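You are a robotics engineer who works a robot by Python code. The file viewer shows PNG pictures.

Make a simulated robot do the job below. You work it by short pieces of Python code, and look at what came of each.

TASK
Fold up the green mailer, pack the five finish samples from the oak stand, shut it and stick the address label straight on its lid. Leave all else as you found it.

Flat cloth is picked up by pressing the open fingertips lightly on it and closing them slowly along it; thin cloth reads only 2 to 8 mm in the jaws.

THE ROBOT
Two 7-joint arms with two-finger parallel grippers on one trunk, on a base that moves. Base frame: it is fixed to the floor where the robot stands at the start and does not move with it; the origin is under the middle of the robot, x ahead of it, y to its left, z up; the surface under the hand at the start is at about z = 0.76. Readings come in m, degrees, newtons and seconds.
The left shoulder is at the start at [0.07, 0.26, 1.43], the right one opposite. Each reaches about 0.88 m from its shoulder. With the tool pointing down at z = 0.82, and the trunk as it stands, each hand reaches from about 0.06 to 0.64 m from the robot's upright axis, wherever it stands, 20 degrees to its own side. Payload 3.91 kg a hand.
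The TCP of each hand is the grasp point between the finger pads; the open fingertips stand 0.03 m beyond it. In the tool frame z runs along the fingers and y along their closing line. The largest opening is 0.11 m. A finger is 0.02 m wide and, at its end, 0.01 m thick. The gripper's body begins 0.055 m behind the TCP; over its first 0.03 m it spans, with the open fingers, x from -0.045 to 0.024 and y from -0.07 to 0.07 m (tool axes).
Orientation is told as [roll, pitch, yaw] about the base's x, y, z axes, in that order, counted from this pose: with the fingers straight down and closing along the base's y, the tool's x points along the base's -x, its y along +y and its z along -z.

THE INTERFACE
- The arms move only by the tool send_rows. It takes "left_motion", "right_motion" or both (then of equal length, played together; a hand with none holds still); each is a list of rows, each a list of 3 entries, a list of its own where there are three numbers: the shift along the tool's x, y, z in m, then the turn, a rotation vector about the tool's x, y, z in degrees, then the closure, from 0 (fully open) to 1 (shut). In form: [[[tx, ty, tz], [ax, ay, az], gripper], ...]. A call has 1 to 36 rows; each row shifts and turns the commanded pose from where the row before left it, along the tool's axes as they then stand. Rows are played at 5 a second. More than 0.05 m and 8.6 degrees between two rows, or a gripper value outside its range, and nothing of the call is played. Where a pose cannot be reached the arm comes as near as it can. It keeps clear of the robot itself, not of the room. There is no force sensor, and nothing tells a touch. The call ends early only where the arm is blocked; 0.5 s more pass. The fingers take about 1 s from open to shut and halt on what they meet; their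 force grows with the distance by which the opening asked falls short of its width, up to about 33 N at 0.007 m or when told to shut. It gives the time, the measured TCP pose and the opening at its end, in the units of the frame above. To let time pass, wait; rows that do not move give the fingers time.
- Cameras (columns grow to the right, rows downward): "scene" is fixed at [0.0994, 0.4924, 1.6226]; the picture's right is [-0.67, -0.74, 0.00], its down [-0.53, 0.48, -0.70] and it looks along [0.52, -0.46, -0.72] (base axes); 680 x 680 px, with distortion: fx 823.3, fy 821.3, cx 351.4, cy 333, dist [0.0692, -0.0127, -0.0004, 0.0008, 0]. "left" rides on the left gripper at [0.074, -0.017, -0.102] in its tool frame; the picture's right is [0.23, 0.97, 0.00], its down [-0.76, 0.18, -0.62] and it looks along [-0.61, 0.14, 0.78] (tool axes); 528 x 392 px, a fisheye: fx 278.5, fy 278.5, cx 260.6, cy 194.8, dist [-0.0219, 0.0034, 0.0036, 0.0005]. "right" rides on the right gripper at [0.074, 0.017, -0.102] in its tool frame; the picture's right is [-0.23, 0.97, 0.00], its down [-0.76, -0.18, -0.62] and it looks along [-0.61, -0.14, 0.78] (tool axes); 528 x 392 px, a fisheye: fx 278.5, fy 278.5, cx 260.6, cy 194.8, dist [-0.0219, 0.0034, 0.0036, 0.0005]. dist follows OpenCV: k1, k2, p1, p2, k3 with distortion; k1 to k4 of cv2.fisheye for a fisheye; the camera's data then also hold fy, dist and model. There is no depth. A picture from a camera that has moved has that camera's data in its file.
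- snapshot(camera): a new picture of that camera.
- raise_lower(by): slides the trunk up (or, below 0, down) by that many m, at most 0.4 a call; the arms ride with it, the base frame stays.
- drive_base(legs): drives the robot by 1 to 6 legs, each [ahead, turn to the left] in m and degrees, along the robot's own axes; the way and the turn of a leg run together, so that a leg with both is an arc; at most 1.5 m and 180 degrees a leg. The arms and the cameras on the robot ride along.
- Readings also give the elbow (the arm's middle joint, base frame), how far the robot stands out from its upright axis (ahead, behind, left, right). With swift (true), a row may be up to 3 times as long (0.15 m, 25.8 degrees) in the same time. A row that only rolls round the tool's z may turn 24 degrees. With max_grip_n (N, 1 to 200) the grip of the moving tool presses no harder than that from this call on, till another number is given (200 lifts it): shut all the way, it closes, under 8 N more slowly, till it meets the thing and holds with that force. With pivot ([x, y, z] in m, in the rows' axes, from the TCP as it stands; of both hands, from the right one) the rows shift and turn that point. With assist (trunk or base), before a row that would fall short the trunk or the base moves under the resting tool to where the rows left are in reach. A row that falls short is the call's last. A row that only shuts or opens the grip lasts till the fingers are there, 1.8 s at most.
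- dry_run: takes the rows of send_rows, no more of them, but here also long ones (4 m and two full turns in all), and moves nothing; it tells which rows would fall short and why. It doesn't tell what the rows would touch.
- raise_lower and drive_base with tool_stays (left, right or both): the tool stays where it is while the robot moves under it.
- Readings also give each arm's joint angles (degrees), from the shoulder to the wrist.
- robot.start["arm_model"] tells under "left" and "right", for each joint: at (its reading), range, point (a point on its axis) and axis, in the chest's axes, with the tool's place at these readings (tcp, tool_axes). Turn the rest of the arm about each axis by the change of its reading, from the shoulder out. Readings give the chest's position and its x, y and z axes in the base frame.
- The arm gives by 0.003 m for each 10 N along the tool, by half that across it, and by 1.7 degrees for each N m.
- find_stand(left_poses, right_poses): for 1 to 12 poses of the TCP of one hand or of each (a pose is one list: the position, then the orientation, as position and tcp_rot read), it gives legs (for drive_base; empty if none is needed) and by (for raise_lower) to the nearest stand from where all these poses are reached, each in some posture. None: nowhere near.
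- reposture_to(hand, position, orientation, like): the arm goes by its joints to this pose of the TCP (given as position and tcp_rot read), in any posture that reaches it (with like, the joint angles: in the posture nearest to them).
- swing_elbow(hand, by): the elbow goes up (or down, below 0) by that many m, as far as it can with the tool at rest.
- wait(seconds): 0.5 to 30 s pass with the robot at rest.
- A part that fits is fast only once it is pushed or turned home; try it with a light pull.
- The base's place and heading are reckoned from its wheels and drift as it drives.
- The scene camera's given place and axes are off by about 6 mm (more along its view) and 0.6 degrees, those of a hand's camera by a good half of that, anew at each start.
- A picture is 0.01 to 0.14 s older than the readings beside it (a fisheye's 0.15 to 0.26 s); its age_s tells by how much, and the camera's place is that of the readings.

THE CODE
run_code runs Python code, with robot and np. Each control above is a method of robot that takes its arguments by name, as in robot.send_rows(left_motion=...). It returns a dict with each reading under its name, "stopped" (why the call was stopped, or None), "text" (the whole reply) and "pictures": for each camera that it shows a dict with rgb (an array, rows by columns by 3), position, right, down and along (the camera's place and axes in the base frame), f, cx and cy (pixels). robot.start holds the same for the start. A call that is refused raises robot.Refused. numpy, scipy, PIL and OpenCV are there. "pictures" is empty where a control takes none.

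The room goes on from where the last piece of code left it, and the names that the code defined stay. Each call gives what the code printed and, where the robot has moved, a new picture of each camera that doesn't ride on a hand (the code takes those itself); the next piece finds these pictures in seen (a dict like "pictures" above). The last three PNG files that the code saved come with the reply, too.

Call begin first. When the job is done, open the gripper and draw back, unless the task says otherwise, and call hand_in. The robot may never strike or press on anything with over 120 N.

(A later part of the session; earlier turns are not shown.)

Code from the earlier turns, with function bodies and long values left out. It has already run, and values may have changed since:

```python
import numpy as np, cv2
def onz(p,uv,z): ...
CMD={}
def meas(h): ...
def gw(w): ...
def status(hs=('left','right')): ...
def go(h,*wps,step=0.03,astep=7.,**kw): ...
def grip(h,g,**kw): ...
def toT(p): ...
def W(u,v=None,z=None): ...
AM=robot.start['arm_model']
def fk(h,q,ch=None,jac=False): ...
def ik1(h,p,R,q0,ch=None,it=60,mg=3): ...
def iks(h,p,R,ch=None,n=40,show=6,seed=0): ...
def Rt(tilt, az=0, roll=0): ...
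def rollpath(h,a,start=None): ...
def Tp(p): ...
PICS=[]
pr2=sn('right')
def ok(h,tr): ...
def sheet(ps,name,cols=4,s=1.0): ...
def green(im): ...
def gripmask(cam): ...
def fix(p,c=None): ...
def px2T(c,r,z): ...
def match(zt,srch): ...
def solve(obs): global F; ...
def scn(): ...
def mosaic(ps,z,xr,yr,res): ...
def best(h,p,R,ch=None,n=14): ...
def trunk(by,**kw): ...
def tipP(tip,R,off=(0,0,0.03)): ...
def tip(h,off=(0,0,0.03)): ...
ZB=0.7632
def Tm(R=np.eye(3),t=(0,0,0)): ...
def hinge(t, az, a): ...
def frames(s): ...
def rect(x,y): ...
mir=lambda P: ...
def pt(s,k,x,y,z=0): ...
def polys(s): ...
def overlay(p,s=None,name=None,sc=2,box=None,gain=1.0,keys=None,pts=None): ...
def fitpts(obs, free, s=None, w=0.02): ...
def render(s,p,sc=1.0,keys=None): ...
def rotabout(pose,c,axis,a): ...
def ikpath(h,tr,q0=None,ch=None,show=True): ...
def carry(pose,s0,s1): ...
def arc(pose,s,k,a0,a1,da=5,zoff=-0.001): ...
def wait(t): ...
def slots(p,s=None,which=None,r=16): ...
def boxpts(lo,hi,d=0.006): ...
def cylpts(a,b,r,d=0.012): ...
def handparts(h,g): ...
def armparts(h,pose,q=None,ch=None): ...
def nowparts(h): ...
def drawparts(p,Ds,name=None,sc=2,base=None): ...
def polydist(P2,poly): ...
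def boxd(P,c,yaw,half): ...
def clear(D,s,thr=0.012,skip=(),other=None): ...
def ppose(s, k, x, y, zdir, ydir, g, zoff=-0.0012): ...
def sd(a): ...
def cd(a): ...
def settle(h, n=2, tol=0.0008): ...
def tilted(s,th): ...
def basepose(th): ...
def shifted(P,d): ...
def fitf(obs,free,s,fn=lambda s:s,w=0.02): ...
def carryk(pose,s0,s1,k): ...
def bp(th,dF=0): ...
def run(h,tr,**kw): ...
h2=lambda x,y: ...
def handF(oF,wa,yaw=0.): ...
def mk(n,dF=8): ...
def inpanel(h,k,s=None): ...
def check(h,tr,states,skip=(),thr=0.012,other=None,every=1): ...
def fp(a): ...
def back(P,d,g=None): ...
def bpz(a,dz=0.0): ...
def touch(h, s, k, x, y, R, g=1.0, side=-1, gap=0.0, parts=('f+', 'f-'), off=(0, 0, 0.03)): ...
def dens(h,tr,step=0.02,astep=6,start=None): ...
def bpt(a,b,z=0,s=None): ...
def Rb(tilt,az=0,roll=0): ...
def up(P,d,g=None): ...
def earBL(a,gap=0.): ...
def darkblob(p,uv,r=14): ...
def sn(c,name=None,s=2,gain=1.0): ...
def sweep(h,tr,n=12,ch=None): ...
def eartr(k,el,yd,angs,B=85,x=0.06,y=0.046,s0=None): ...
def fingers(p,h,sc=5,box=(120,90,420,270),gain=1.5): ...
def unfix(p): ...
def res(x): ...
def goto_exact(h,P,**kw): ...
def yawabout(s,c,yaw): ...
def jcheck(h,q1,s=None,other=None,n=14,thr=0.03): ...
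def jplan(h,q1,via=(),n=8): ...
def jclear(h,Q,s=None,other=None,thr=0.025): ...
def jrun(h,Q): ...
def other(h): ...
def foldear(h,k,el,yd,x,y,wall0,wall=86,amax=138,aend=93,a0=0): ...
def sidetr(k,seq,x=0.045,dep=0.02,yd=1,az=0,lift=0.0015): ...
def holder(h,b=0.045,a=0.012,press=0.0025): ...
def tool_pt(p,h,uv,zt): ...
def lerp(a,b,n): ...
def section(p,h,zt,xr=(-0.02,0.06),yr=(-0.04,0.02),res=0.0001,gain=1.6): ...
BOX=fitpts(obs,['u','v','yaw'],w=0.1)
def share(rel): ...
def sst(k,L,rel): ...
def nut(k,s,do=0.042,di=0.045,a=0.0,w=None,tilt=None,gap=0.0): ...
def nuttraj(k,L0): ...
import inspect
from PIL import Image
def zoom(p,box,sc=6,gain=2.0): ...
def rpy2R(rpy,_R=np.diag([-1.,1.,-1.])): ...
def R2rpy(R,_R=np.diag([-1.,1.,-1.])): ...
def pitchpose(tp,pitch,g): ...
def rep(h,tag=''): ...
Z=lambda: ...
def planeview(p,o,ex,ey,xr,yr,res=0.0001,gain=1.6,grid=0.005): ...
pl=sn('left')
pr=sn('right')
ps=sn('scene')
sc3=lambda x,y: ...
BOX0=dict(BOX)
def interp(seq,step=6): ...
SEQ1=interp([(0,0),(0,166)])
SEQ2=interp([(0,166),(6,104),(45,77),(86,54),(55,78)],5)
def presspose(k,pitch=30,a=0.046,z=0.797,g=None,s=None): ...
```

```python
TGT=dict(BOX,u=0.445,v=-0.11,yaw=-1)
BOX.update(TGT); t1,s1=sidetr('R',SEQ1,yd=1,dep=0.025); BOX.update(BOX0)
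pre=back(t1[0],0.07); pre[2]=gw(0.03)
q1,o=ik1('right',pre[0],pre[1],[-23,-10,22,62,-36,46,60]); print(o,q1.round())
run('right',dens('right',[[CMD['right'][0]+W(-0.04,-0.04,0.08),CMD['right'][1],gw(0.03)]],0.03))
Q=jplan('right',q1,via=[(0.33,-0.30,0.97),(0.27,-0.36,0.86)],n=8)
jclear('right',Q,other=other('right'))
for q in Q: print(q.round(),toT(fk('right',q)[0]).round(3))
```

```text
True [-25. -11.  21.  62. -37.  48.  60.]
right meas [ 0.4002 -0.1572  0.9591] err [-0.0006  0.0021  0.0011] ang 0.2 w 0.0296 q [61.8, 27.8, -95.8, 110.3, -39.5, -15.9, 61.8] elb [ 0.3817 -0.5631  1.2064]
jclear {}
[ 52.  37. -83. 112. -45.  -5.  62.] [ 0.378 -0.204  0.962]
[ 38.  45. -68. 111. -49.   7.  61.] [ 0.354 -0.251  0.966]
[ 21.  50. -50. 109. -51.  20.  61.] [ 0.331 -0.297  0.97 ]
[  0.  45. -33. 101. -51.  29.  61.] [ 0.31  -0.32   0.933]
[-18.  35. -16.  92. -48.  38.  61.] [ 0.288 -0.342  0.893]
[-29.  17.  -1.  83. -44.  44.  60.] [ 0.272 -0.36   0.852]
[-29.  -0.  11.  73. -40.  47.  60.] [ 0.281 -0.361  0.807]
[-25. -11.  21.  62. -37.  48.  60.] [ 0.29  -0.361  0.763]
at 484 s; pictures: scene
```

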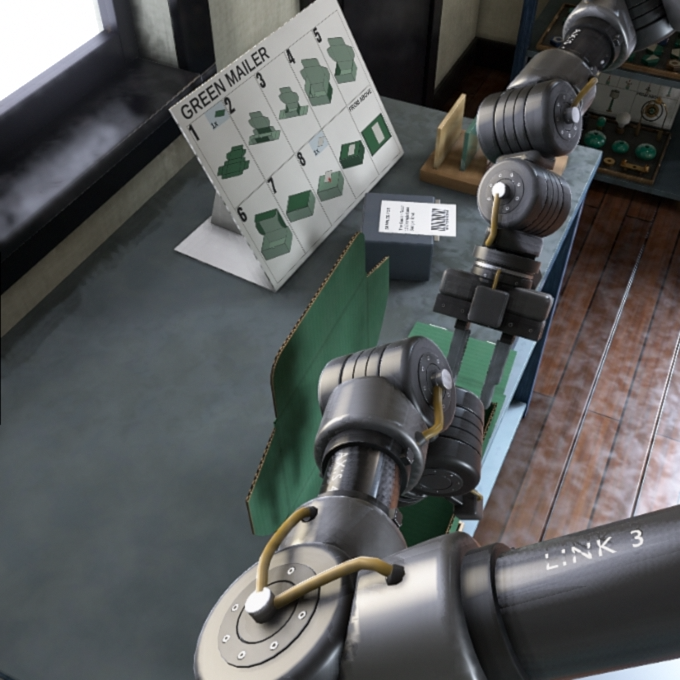

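```python
pr0=sn('right'); overlay(pr0,BOX,'a.png',gain=1.4)
jrun('right',Q[:4]); pr1=sn('right'); overlay(pr1,BOX,'b.png',gain=1.4)
jrun('right',Q[4:]); CMD['right']=[pre[0],pre[1],CMD['right'][2]] if False else CMD['right']
pr2=sn('right'); overlay(pr2,BOX,'c.png',gain=1.4)
```

```text
right meas [ 0.3082 -0.3206  0.9322] err [-0.0004  0.0007 -0.0004] ang 0.3 w 0.0296 q [0.3, 45.7, -33.5, 100.9, -50.3, 29.4, 61.2] elb [ 0.1003 -0.6642  1.0958]
Traceback (most recent call last):
  File "code126", line 3, in <module>
    jrun('right',Q[4:]); CMD['right']=[pre[0],pre[1],CMD['right'][2]] if False else CMD['right']
    ~~~~^^^^^^^^^^^^^^^
Refused: it found no way there; nothing moved
at 493 s; pictures: scene, a.png, b.png
```

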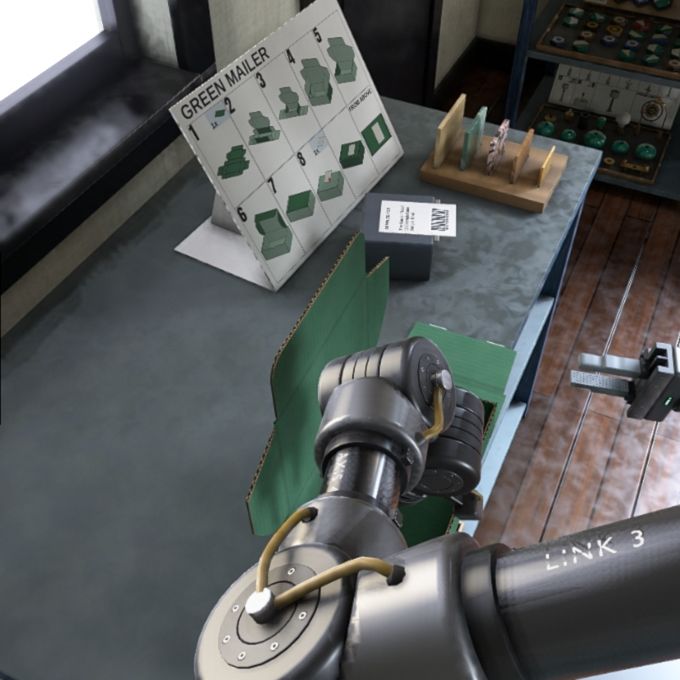

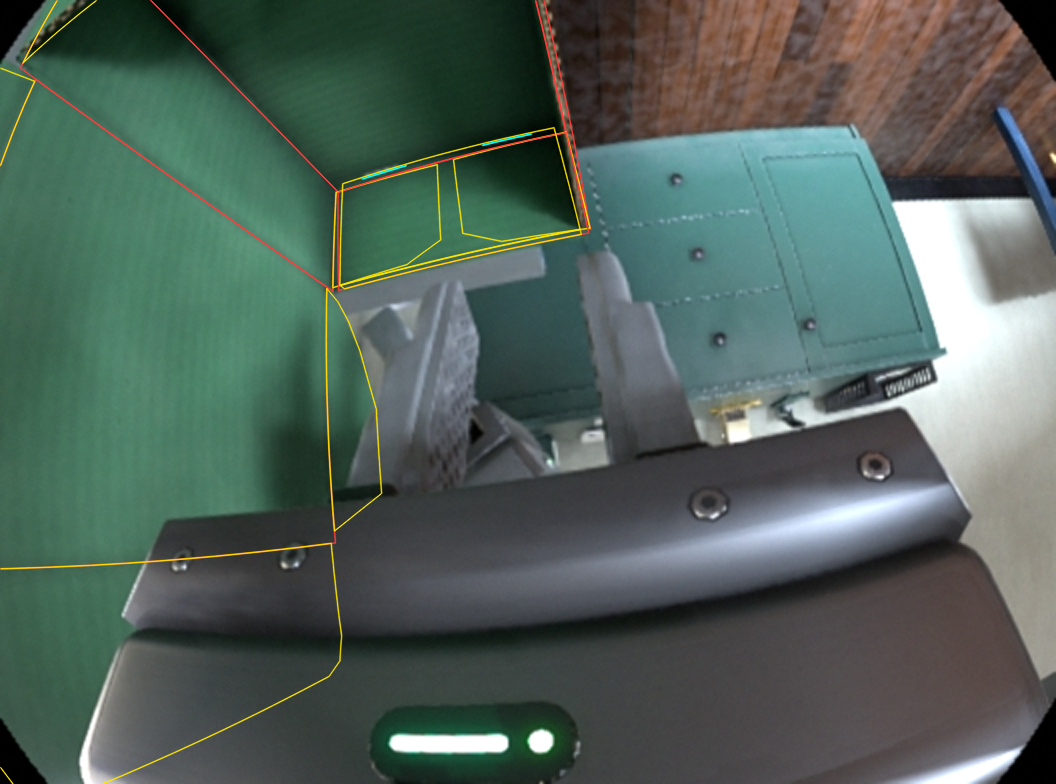

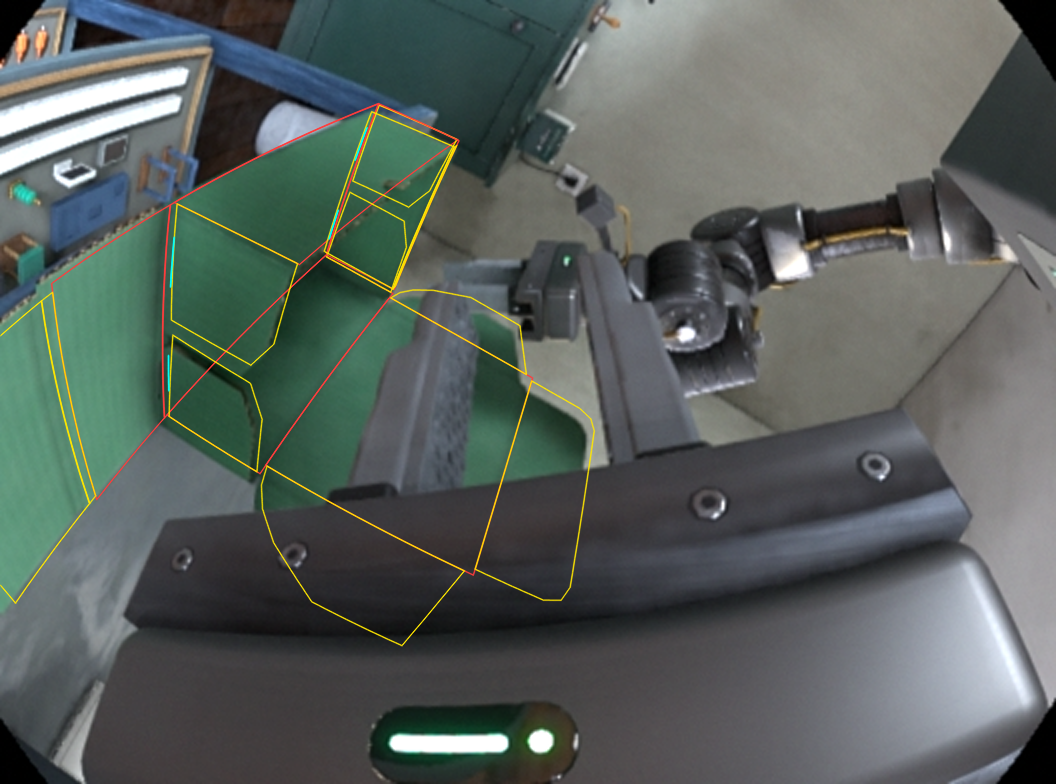

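```python
status()
for d in (0.07,0.05,0.04):
    pre=back(t1[0],d); pre[2]=gw(0.03)
    print(d,ok('right',dens('right',[pre],0.02,5)))
t1b,_=(BOX.update(TGT) or sidetr('R',SEQ1+SEQ2,yd=1,dep=0.025)); BOX.update(BOX0)
pre=back(t1[0],0.05); pre[2]=gw(0.03)
print(ok('right',dens('right',[pre],0.03,7)+t1b[::2]))
```

```text
left meas [0.4758 0.019  0.9035] err [-0.0012  0.0001  0.0005] ang 0.2 w 0.0398 q [55.5, 28.2, -91.4, 108.4, -72.0, -63.7, 163.2] elb [0.3661 0.2593 1.1733]
right meas [ 0.2802 -0.3626  0.8073] err [ 0.0001 -0.0003 -0.    ] ang 0.2 w 0.0296 q [-29.2, 0.1, 10.8, 72.5, -39.6, 47.0, 60.6] elb [-0.085  -0.4142  1.0257]
0.07 True
0.05 True
0.04 True
True
at 493 s; pictures: scene
```

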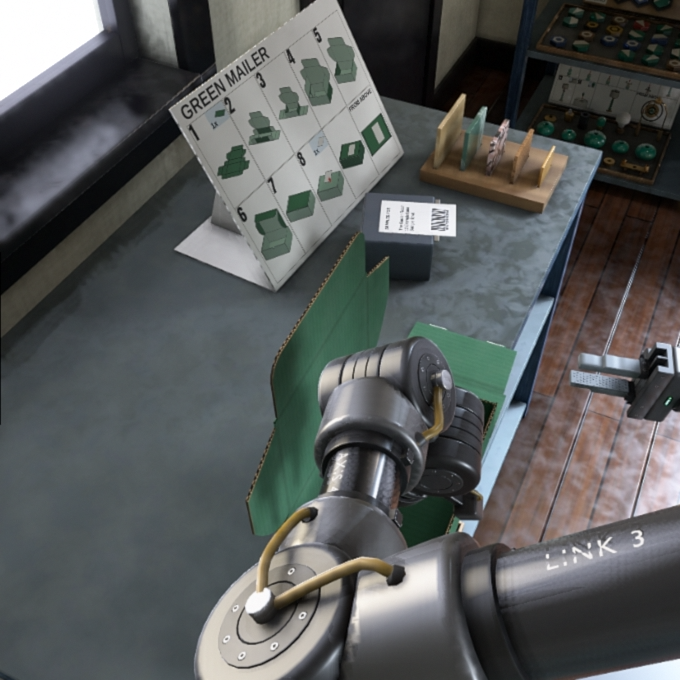

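```python
G=presspose('L',pitch=20,a=0.02,z=0.80,g=gw(0.035))
run('left',dens('left',[up(G,0.06),G],0.02))
pl=sn('left'); overlay(pl,BOX,'a.png',gain=1.5)
grip('left',gw(0.015),quiet=True); grip('left',1.0,quiet=True,max_grip_n=200); wait(0.5); rep('left')
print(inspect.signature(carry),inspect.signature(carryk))
```

```text
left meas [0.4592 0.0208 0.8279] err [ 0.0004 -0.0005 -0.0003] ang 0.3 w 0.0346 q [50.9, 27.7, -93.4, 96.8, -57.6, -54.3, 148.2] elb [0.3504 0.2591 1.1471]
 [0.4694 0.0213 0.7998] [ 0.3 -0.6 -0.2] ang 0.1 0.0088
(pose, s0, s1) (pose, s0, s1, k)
at 496 s; pictures: scene, a.png
```

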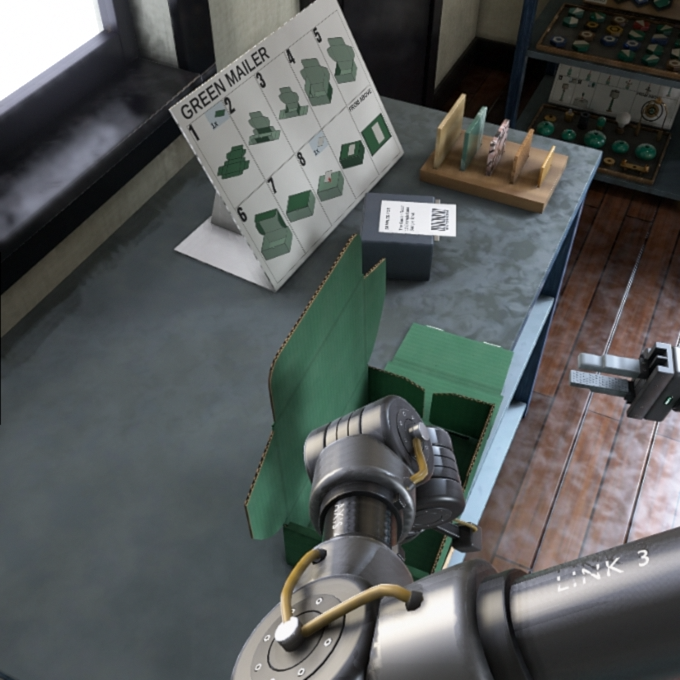

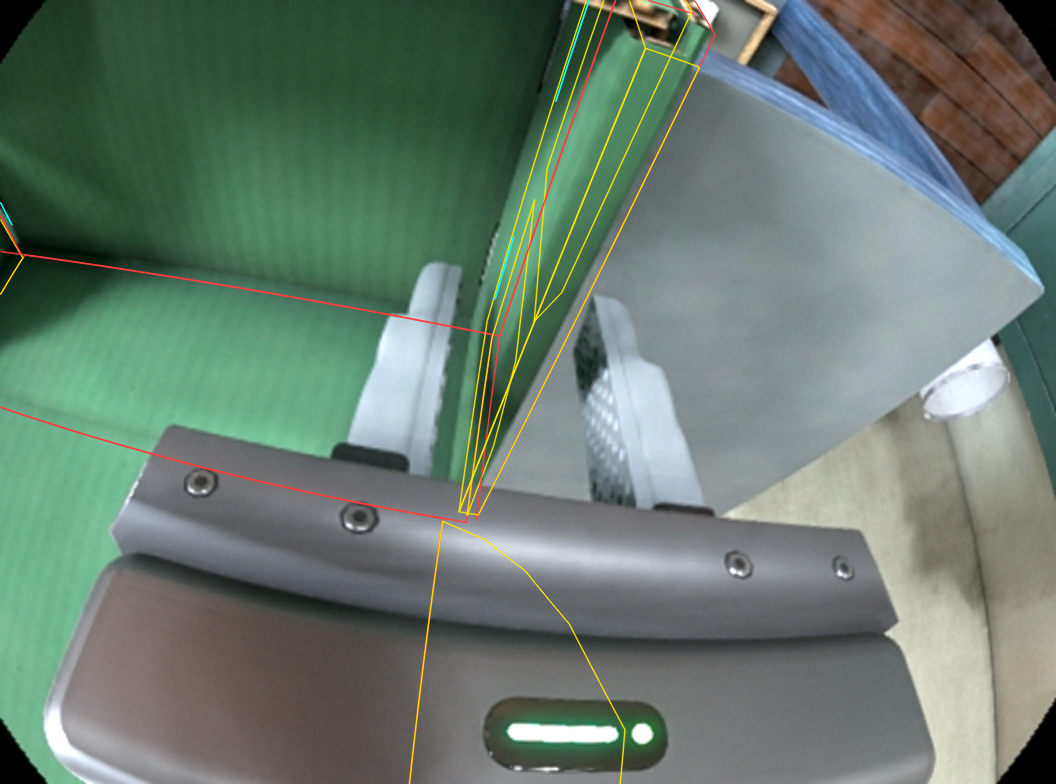

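```python
G=CMD['left']
G2=carry(G,BOX,TGT)
run('left',dens('left',[up(G,0.001),up(G2,0.001),G2],0.004,1.5)); wait(0.5); rep('left')
BOX.update(TGT)
ps=sn('scene'); overlay(ps,BOX,'a.png',sc=4,box=(340,290,560,520))
pr=sn('right'); overlay(pr,BOX,'b.png',gain=1.3)
```

```text
left meas [0.4562 0.0119 0.828 ] err [-0.0007  0.0001 -0.0002] ang 0.2 w 0.0088 q [51.8, 27.2, -95.3, 97.3, -55.5, -53.6, 144.9] elb [0.3564 0.2532 1.1531]
 [0.4661 0.0118 0.7998] [-0.9  0.2 -0.2] ang 0.2 0.0088
at 498 s; pictures: scene, a.png, b.png
```

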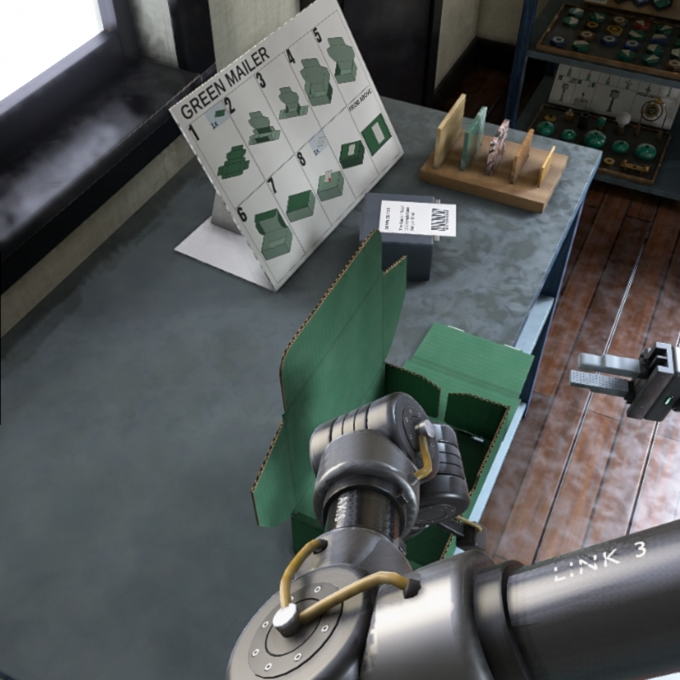

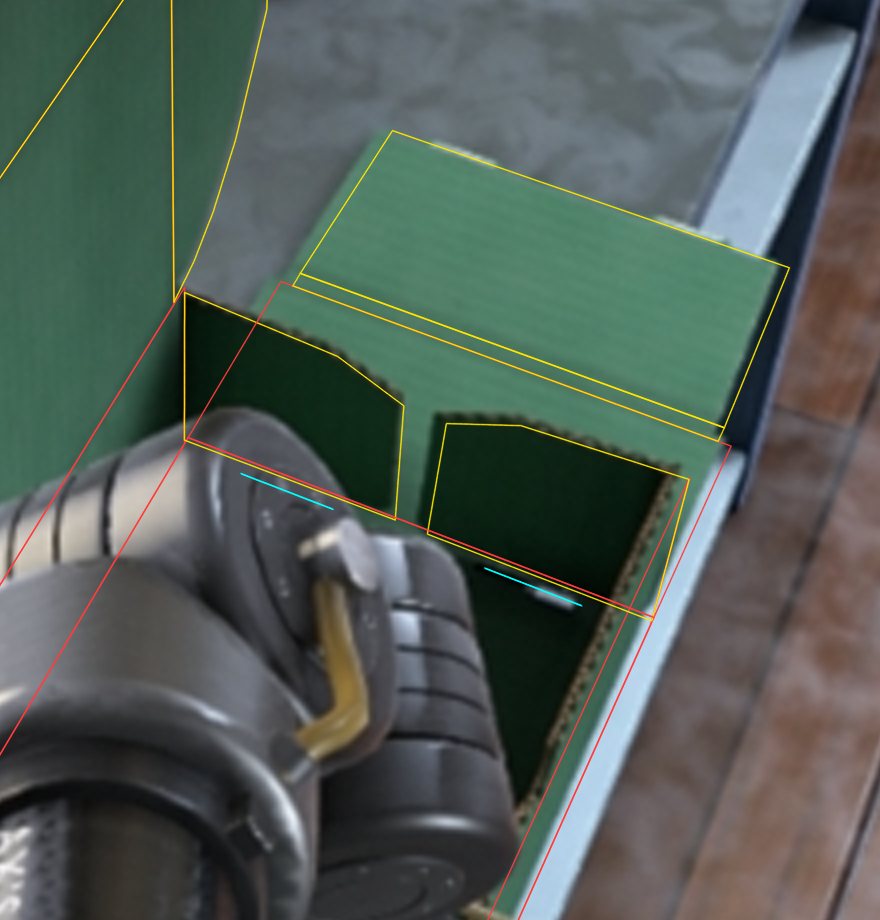

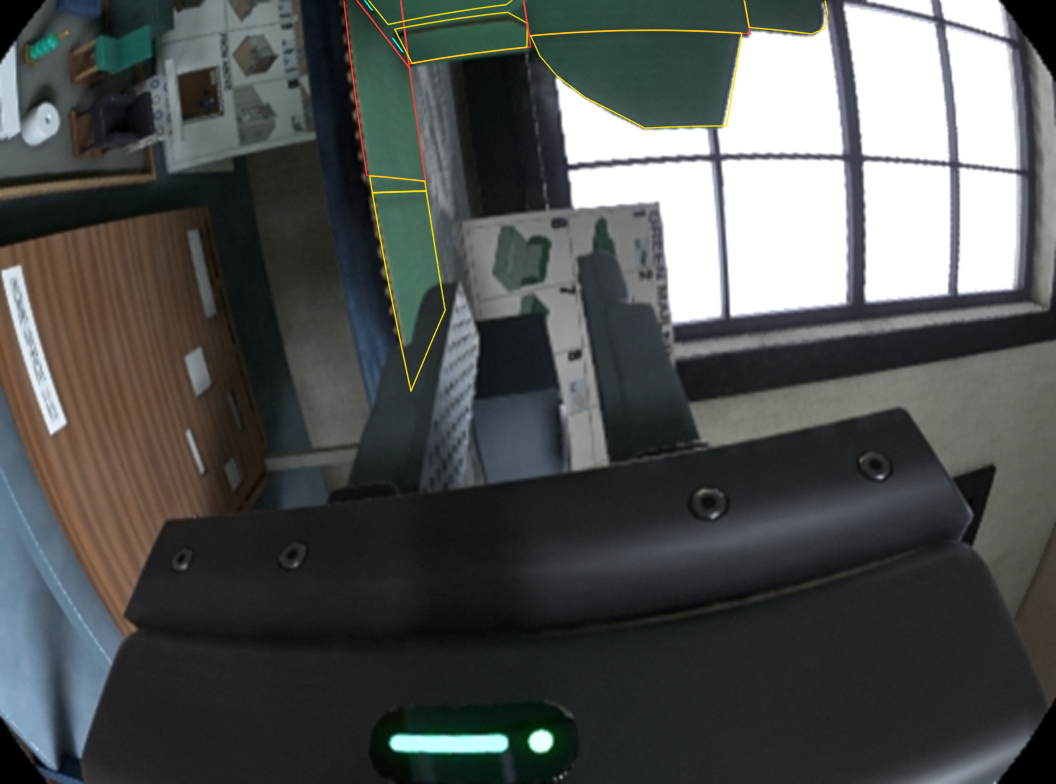

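```python
BOX.update(u=0.447)
grip('left',gw(0.035),quiet=True)
G=CMD['left']; H=holder('left',press=0.002,a=0.005)
tr=dens('left',[up(G,0.075),up(H,0.10),up(H,0.008)],0.025,7)
check('left',tr,BOX,other=other('left'),every=2)
run('left',tr); go('left',H,step=0.003); 
pl=sn('left'); overlay(pl,BOX,'a.png',gain=1.5)
t1,s1=sidetr('R',SEQ1,yd=1,dep=0.025)
pre=back(t1[0],0.04); pre[2]=gw(0.03)
run('right',dens('right',[pre],0.02,5)); wait(0.5)
pr=sn('right'); overlay(pr,BOX,'b.png',gain=1.3)
```

```text
check left 20 {('f-', 'L2'): (12, 0), ('f+', 'base'): (6, 19), ('f+', 'table'): (9, 19), ('f-', 'base'): (6, 19), ('f-', 'table'): (9, 19)}
left meas [ 0.4555 -0.0563  0.8018] err [ 0.0026 -0.0004  0.001 ] ang 0.1 w 0.0607 q [58.3, 20.8, -105.4, 81.1, -42.8, -14.3, 51.5] elb [0.3865 0.2174 1.1779]
left meas [ 0.4541 -0.0564  0.7941] err [ 0.0011 -0.0006  0.0013] ang 0.2 w 0.0607 q [57.6, 20.5, -105.5, 80.0, -42.0, -14.2, 50.7] elb [0.3862 0.2141 1.1679]
right meas [ 0.322  -0.3611  0.7645] err [-0.0001  0.0007  0.0025] ang 0.4 w 0.0296 q [-23.6, -8.0, 9.2, 64.9, -16.9, 47.8, 73.6] elb [-0.0486 -0.3582  1.014 ]
at 506 s; pictures: scene, a.png, b.png
```

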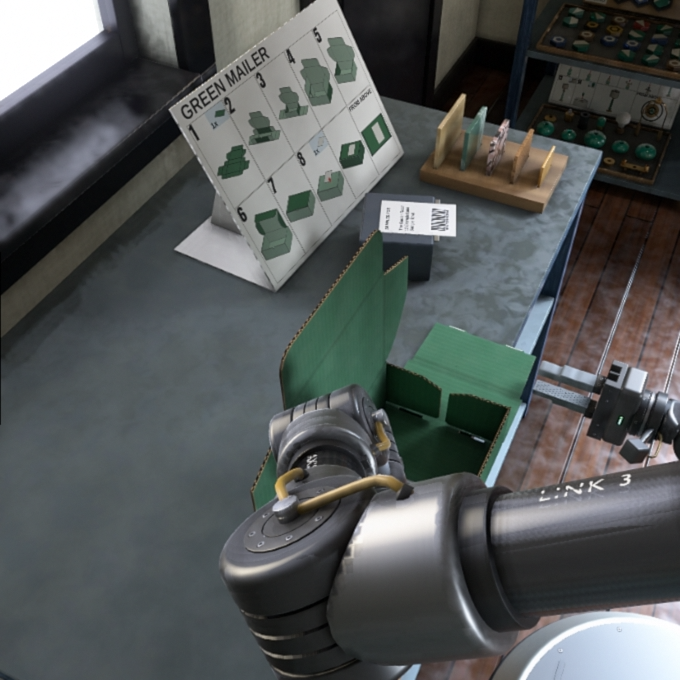

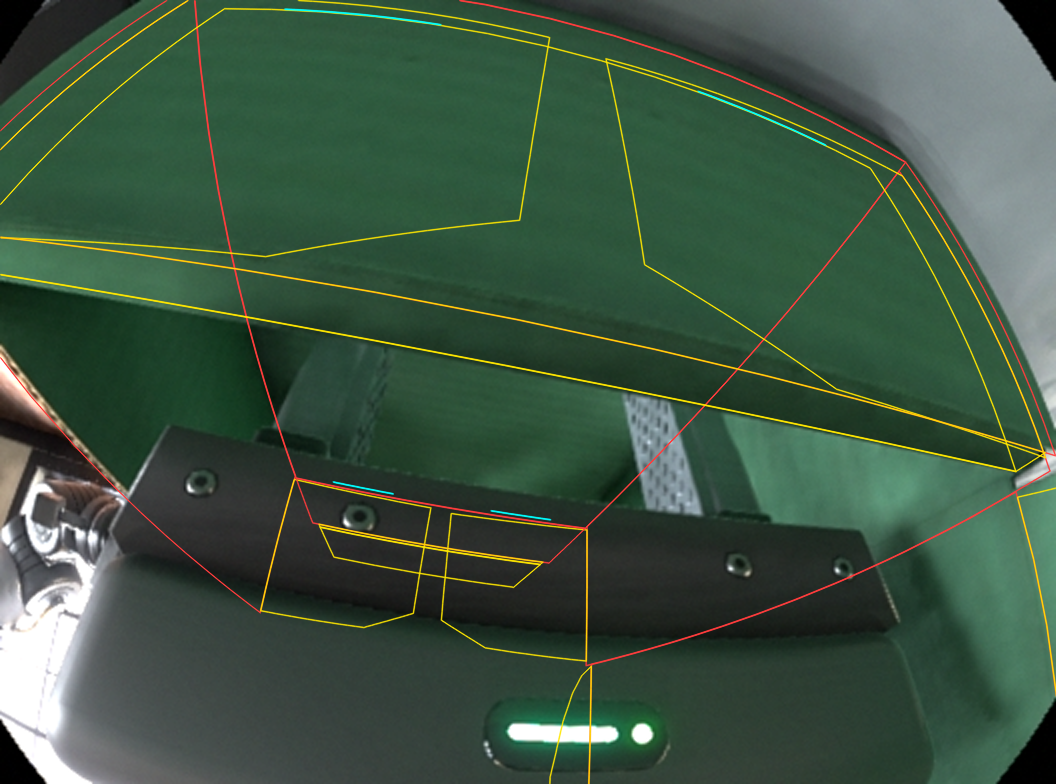

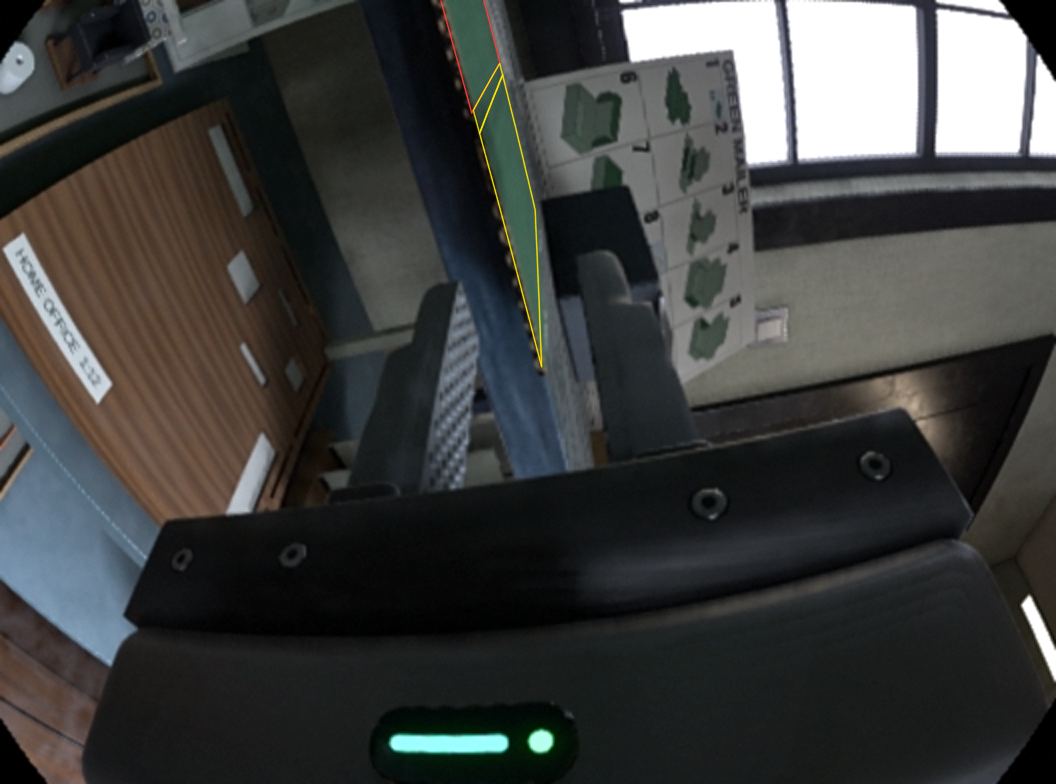

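```python
t2,s2=sidetr('R',SEQ2,yd=1,dep=0.025)
check('right',t1+t2,s1+s2,skip=[('f','R2')],other=other('right'),every=2)
P=list(t1[0]); P[2]=gw(0.03)
run('right',dens('right',[P],0.01)); settle('right')
grip('right',gw(0.01),quiet=True); grip('right',1.0,quiet=True,max_grip_n=200); wait(0.5); rep('right')
run('right',t1[:15]); rep('right'); rep('left')
ps=sn('scene'); overlay(ps,s1[14],'a.png',sc=4,box=(340,290,560,520))
```

```text
check right 67 {('f+', 'table'): (10, 0), ('f-', 'table'): (10, 0), ('f+', 'R'): (3, 28)}
right meas [ 0.3622 -0.3608  0.763 ] err [0.0001 0.0017 0.001 ] ang 0.4 w 0.0296 q [-19.0, -8.0, 9.5, 62.7, -16.3, 45.4, 73.6] elb [-0.0172 -0.3592  1.0088]
right left over [1.3 1.7 1.7]
 [ 0.3934 -0.3613  0.7636] [0.  1.6 1.3] ang 0.4 0.0022
right meas [ 0.3626 -0.3238  0.8135] err [-0.0002 -0.0012 -0.    ] ang 0.4 w 0.0022 q [-25.1, -4.9, -11.0, 78.7, 10.7, 35.9, 4.3] elb [-0.0563 -0.3674  1.0203]
 [ 0.3926 -0.3245  0.8133] [-0.2 -1.2 -0. ] ang 0.4 0.0022
 [ 0.4545 -0.065   0.7666] [1.7 0.  2.3] ang 0.2 0.0607
at 514 s; pictures: scene, a.png
```

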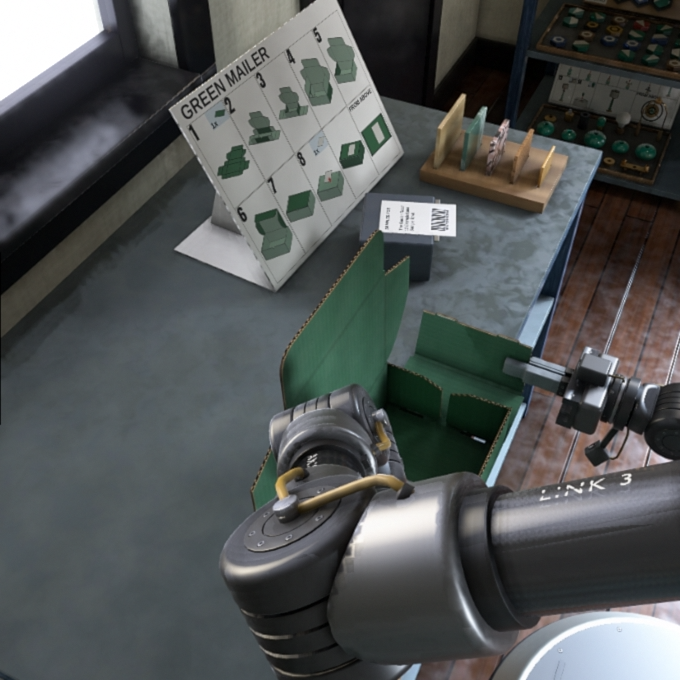

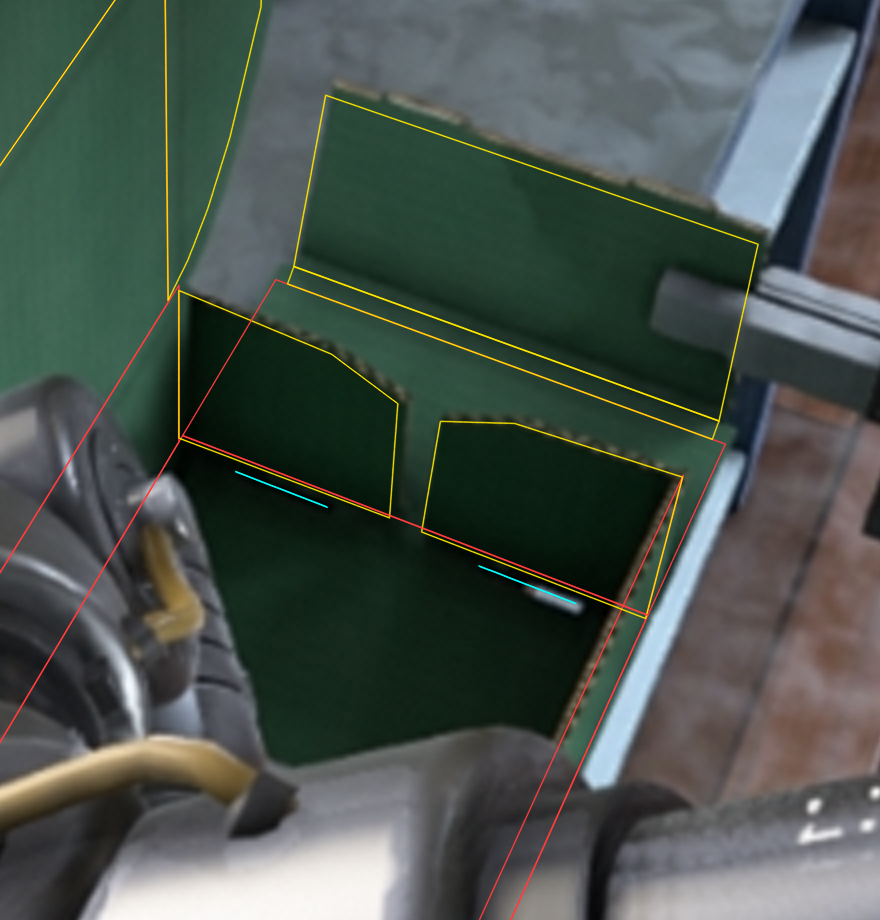

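```python
run('right',t1[15:]); wait(0.5); rep('right'); rep('left')
ps=sn('scene'); overlay(ps,s1[-1],'a.png',sc=4,box=(340,290,560,520))
pr=sn('right'); overlay(pr,s1[-1],'b.png',gain=1.6)
```

```text
right meas [ 0.3612 -0.2689  0.7831] err [-0.0025 -0.0004 -0.0001] ang 0.6 w 0.0022 q [-16.8, -5.4, -29.4, 61.6, 37.5, 40.9, -63.5] elb [-0.0081 -0.3535  1.0043]
 [ 0.3913 -0.2696  0.783 ] [-2.4 -0.3 -0.2] ang 0.6 0.0022
 [ 0.4545 -0.0649  0.7667] [1.6 0.2 2.4] ang 0.2 0.0607
at 518 s; pictures: scene, a.png, b.png
```

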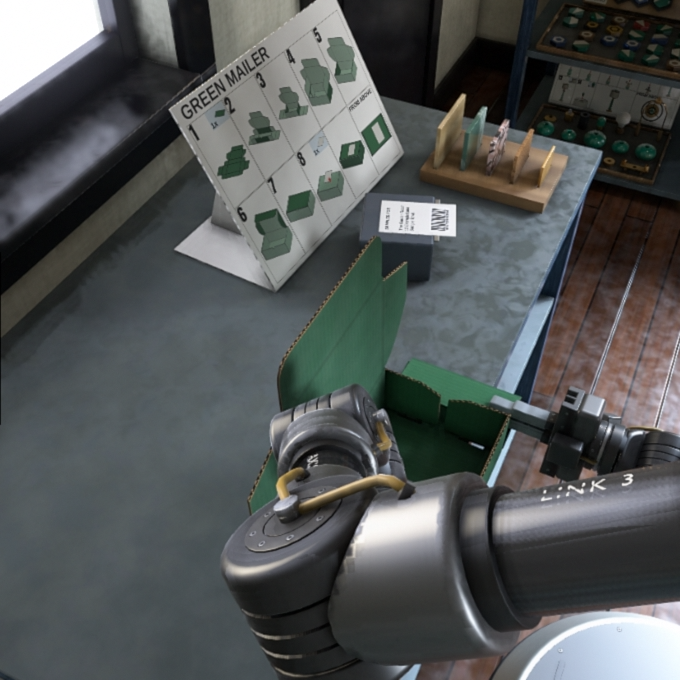

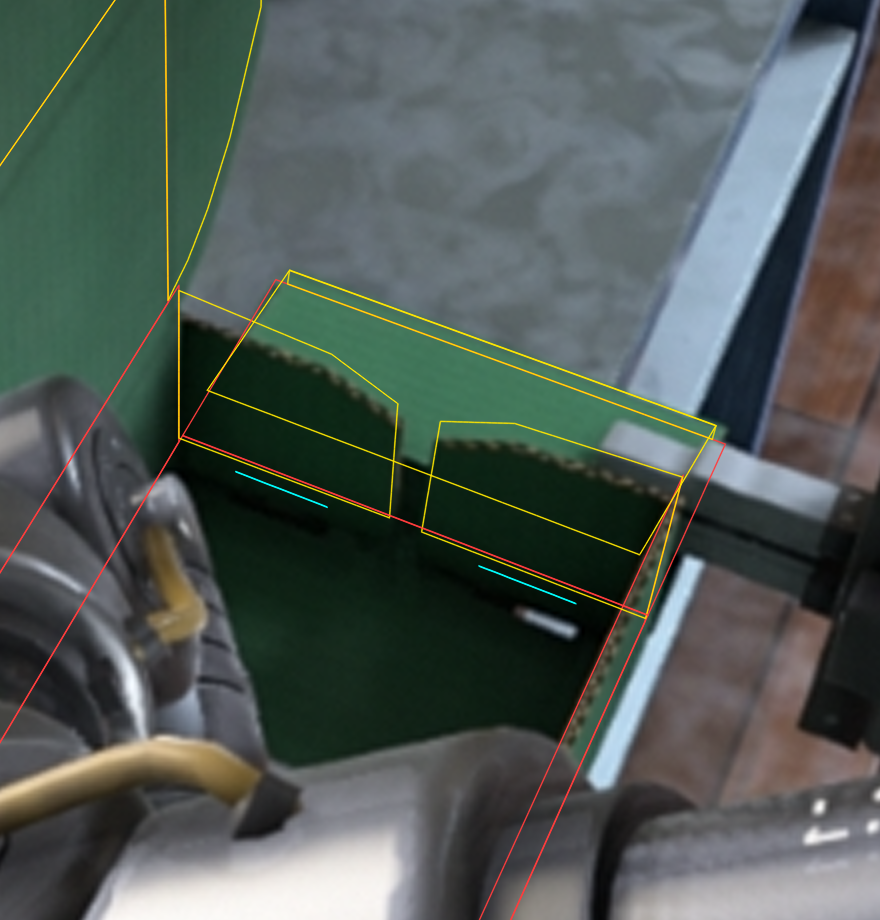

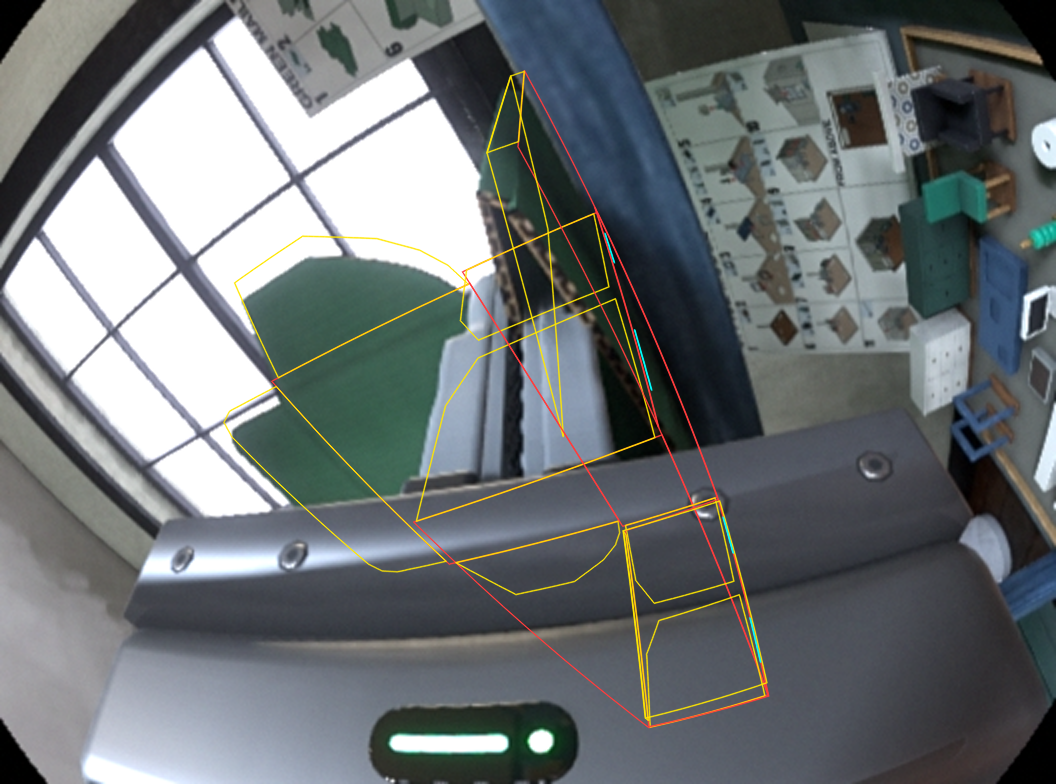

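```python
pl=sn('left'); overlay(pl,s1[-1],'a.png',gain=1.5)
sc4=lambda x,y:np.array([340+(x+0.5)/4-0.5,290+(y+0.5)/4-0.5])
print(onz(ps,sc4(546,623),ZB),onz(PICS[-4] if PICS[-4]['cam']=='scene' else ps,sc4(555,598),ZB))
Image.fromarray(zoom(pr,(200,60,380,260),5,2.0)).save('b.png')
Tb=frames(BOX)['base']
Image.fromarray(planeview(pr,bpt(-0.079,0,0),-Tb[:3,1],[0,0,1],(0.10,0.23),(-0.02,0.06),0.00012,gain=2,grid=0.01)).save('c.png')
```

```text
[[ 0.3913 -0.2164  0.7632]] [[ 0.3919 -0.2269  0.7632]]
at 518 s; pictures: a.png, b.png, c.png
```

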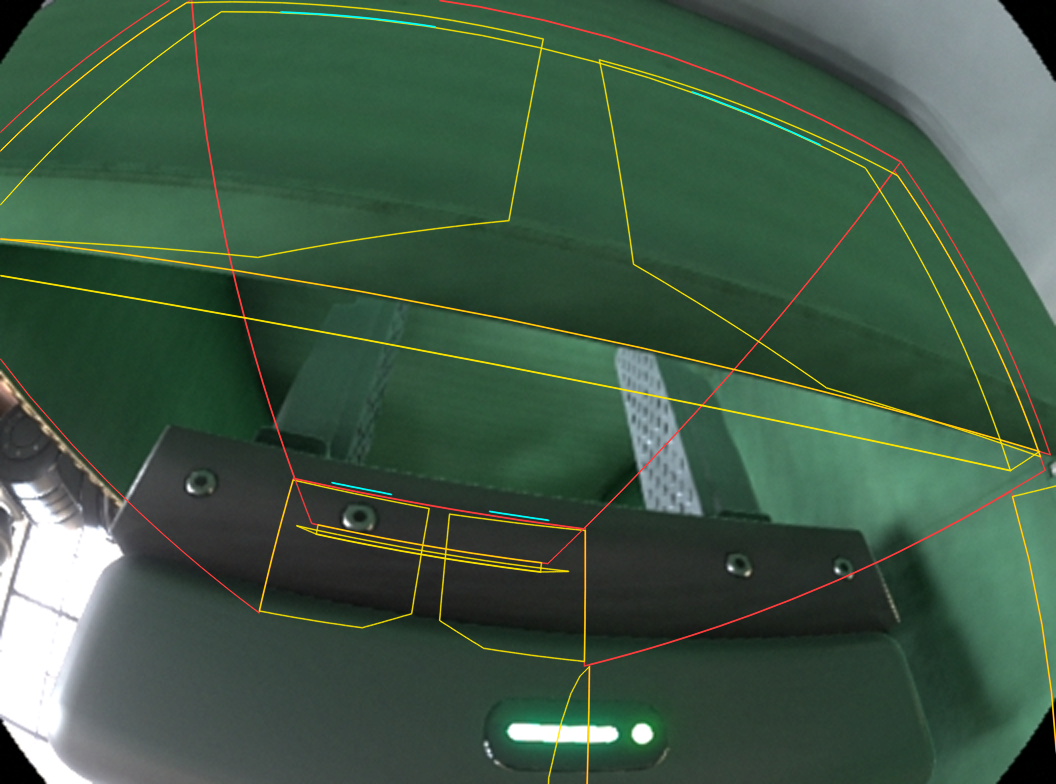

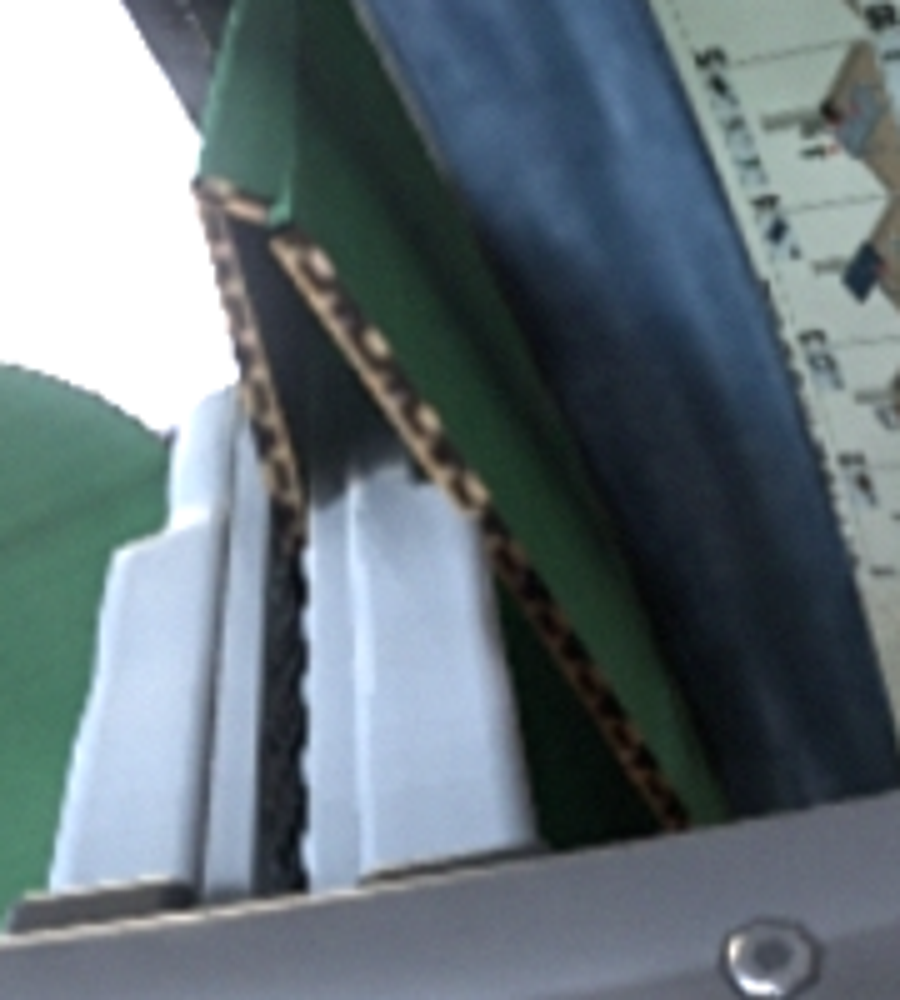

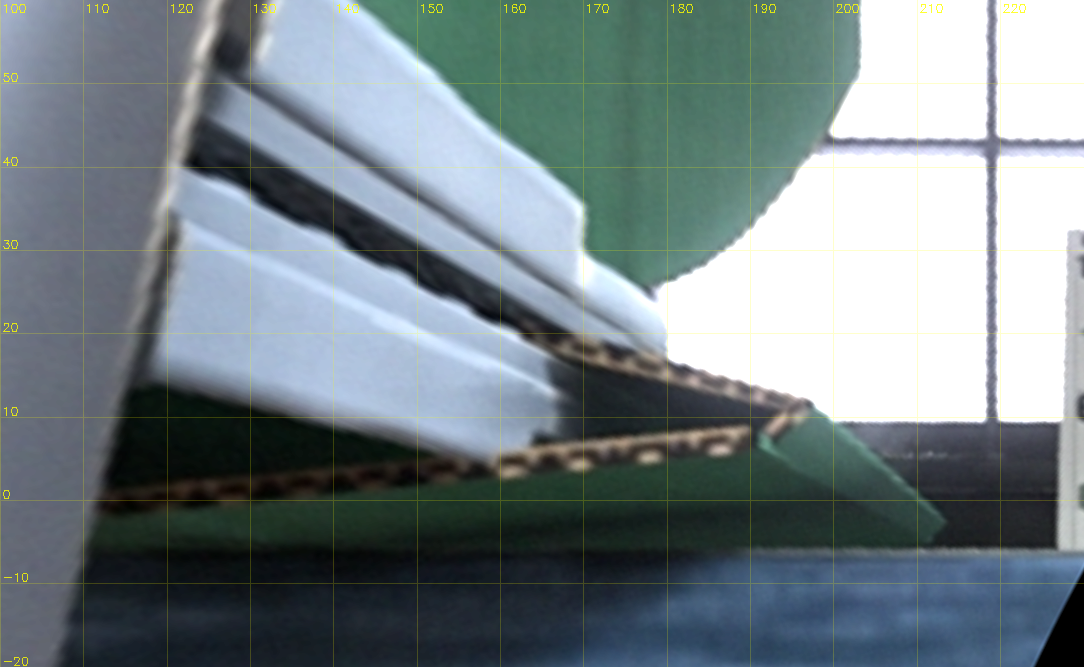

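```python
go('left',up(CMD['left'],-0.002),step=0.001); 
BOX.update(v=-0.100)
sC=dict(BOX,R=6,R1=37,R2=123)
Pn=[meas('right')[0],CMD['right'][1],1.0]
T=frames(sC)['R2']; print('tip in panel',(np.linalg.inv(T)@np.r_[tip('right'),1])[:3].round(4))
print([ (r,{k:round(float(v),1) for k,v in share(r).items()}) for r in (54,77,104,160)])
SEQ2=interp([(6,160),(10,104),(45,77),(86,54),(55,78)],5)
s2=[sst('R',a,b) for a,b in SEQ2]; s2[0]=sC
t2=[carryk(Pn,sC,s,'R2') for s in s2]
check('right',t2,s2,skip=[('f','R2')],other=other('right'),every=2); print(len(t2),ok('right',t2))
print([tuple(np.round(x)) for x in SEQ2])
```

```text
left meas [ 0.4546 -0.0556  0.795 ] err [0.0016 0.0002 0.0042] ang 0.3 w 0.0607 q [57.6, 20.5, -105.6, 80.0, -42.2, -14.4, 50.8] elb [0.3862 0.2141 1.1679]
tip in panel [ 0.0369 -0.0527  0.0018]
[(54, {'a1': -1.0, 'a2': 55.0}), (77, {'a1': 8.6, 'a2': 68.4}), (104, {'a1': 20.0, 'a2': 84.0}), (160, {'a1': 43.5, 'a2': 116.5})]
check right 36 {('f+', 'R'): (0, 0), ('f-', 'R'): (12, 0), ('f+', 'F'): (7, 32), ('f+', 'FR'): (8, 32)}
36 True
[(np.int64(6), np.int64(160)), (np.float64(6.0), np.float64(155.0)), (np.float64(7.0), np.float64(151.0)), (np.float64(7.0), np.float64(146.0)), (np.float64(7.0), np.float64(141.0)), (np.float64(8.0), np.float64(137.0)), (np.float64(8.0), np.float64(132.0)), (np.float64(8.0), np.float64(127.0)), (np.float64(9.0), np.float64(123.0)), (np.float64(9.0), np.float64(118.0)), (np.float64(9.0), np.float64(113.0)), (np.float64(10.0), np.float64(109.0)), (np.float64(10.0), np.float64(104.0)), (np.float64(15.0), np.float64(100.0)), (np.float64(20.0), np.float64(96.0)), (np.float64(25.0), np.float64(92.0)), (np.float64(30.0), np.float64(89.0)), (np.float64(35.0), np.float64(85.0)), (np.float64(40.0), np.float64(81.0)), (np.float64(45.0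), np.float64(77.0)), (np.float64(50.0), np.float64(74.0)), (np.float64(54.0), np.float64(72.0)), (np.float64(59.0), np.float64(69.0)), (np.float64(63.0), np.float64(67.0)), (np.float64(68.0), np.float64(64.0)), (np.float64(72.0), np.float64(62.0)), (np.float64(77.0), np.float64(59.0)), (np.float64(81.0), np.float64(57.0)), (np.float64(86.0), np.float64(54.0)), (np.float64(82.0), np.float64(57.0)), (np.float64(77.0), np.float64(61.0)), (np.float64(73.0), np.float64(64.0)), (np.float64(68.0), np.float64(68.0)), (np.float64(64.0), np.float64(71.0)), (np.float64(59.0), np.float64(75.0)), (np.float64(55.0), np.float64(78.0))]
at 519 s; pictures: scene
```

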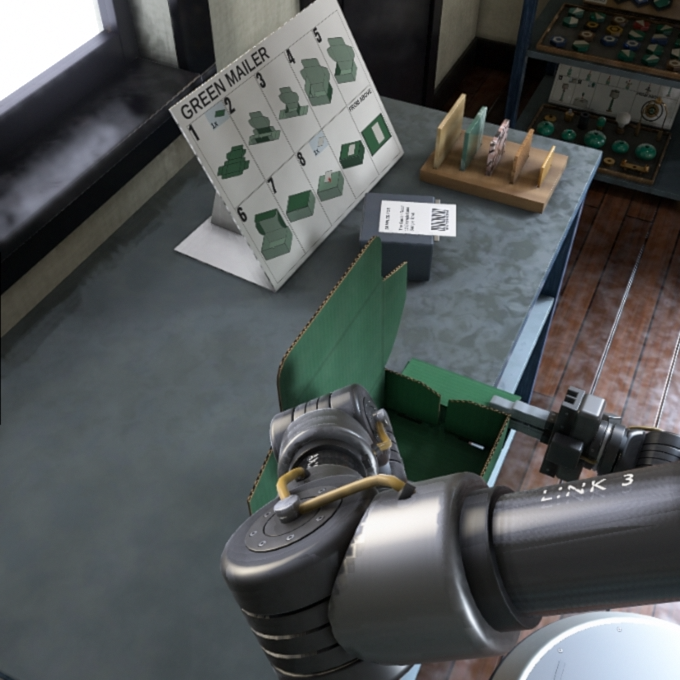

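```python
run('right',t2[1:13]); rep('right'); rep('left')
run('right',t2[13:22]); wait(0.5); rep('right'); rep('left')
ps=sn('scene'); overlay(ps,s2[21],'a.png',sc=4,box=(340,290,560,520))
pr=sn('right'); overlay(pr,s2[21],'b.png',gain=1.6)
```

```text
right meas [ 0.3603 -0.2917  0.812 ] err [-0.0007 -0.0029 -0.0011] ang 1.2 w 0.0022 q [-23.5, -5.1, -19.6, 75.6, 21.3, 36.8, -24.5] elb [-0.0467 -0.3611  1.017 ]
 [ 0.3903 -0.2925  0.8119] [-0.7 -2.9 -1.1] ang 1.2 0.0022
 [ 0.4541 -0.065   0.7663] [ 1.3 -0.   4.1] ang 0.4 0.0607
right meas [ 0.3604 -0.2502  0.8616] err [-0.0013 -0.0013  0.0009] ang 0.9 w 0.0022 q [-25.8, -5.3, -28.4, 86.0, 28.0, 29.1, -39.7] elb [-0.0634 -0.3568  1.0234]
 [ 0.3904 -0.2509  0.8616] [-1.3 -1.1  1. ] ang 0.9 0.0022
 [ 0.4539 -0.0649  0.7663] [1.2 0.1 4.1] ang 0.4 0.0607
at 524 s; pictures: scene, a.png, b.png
```

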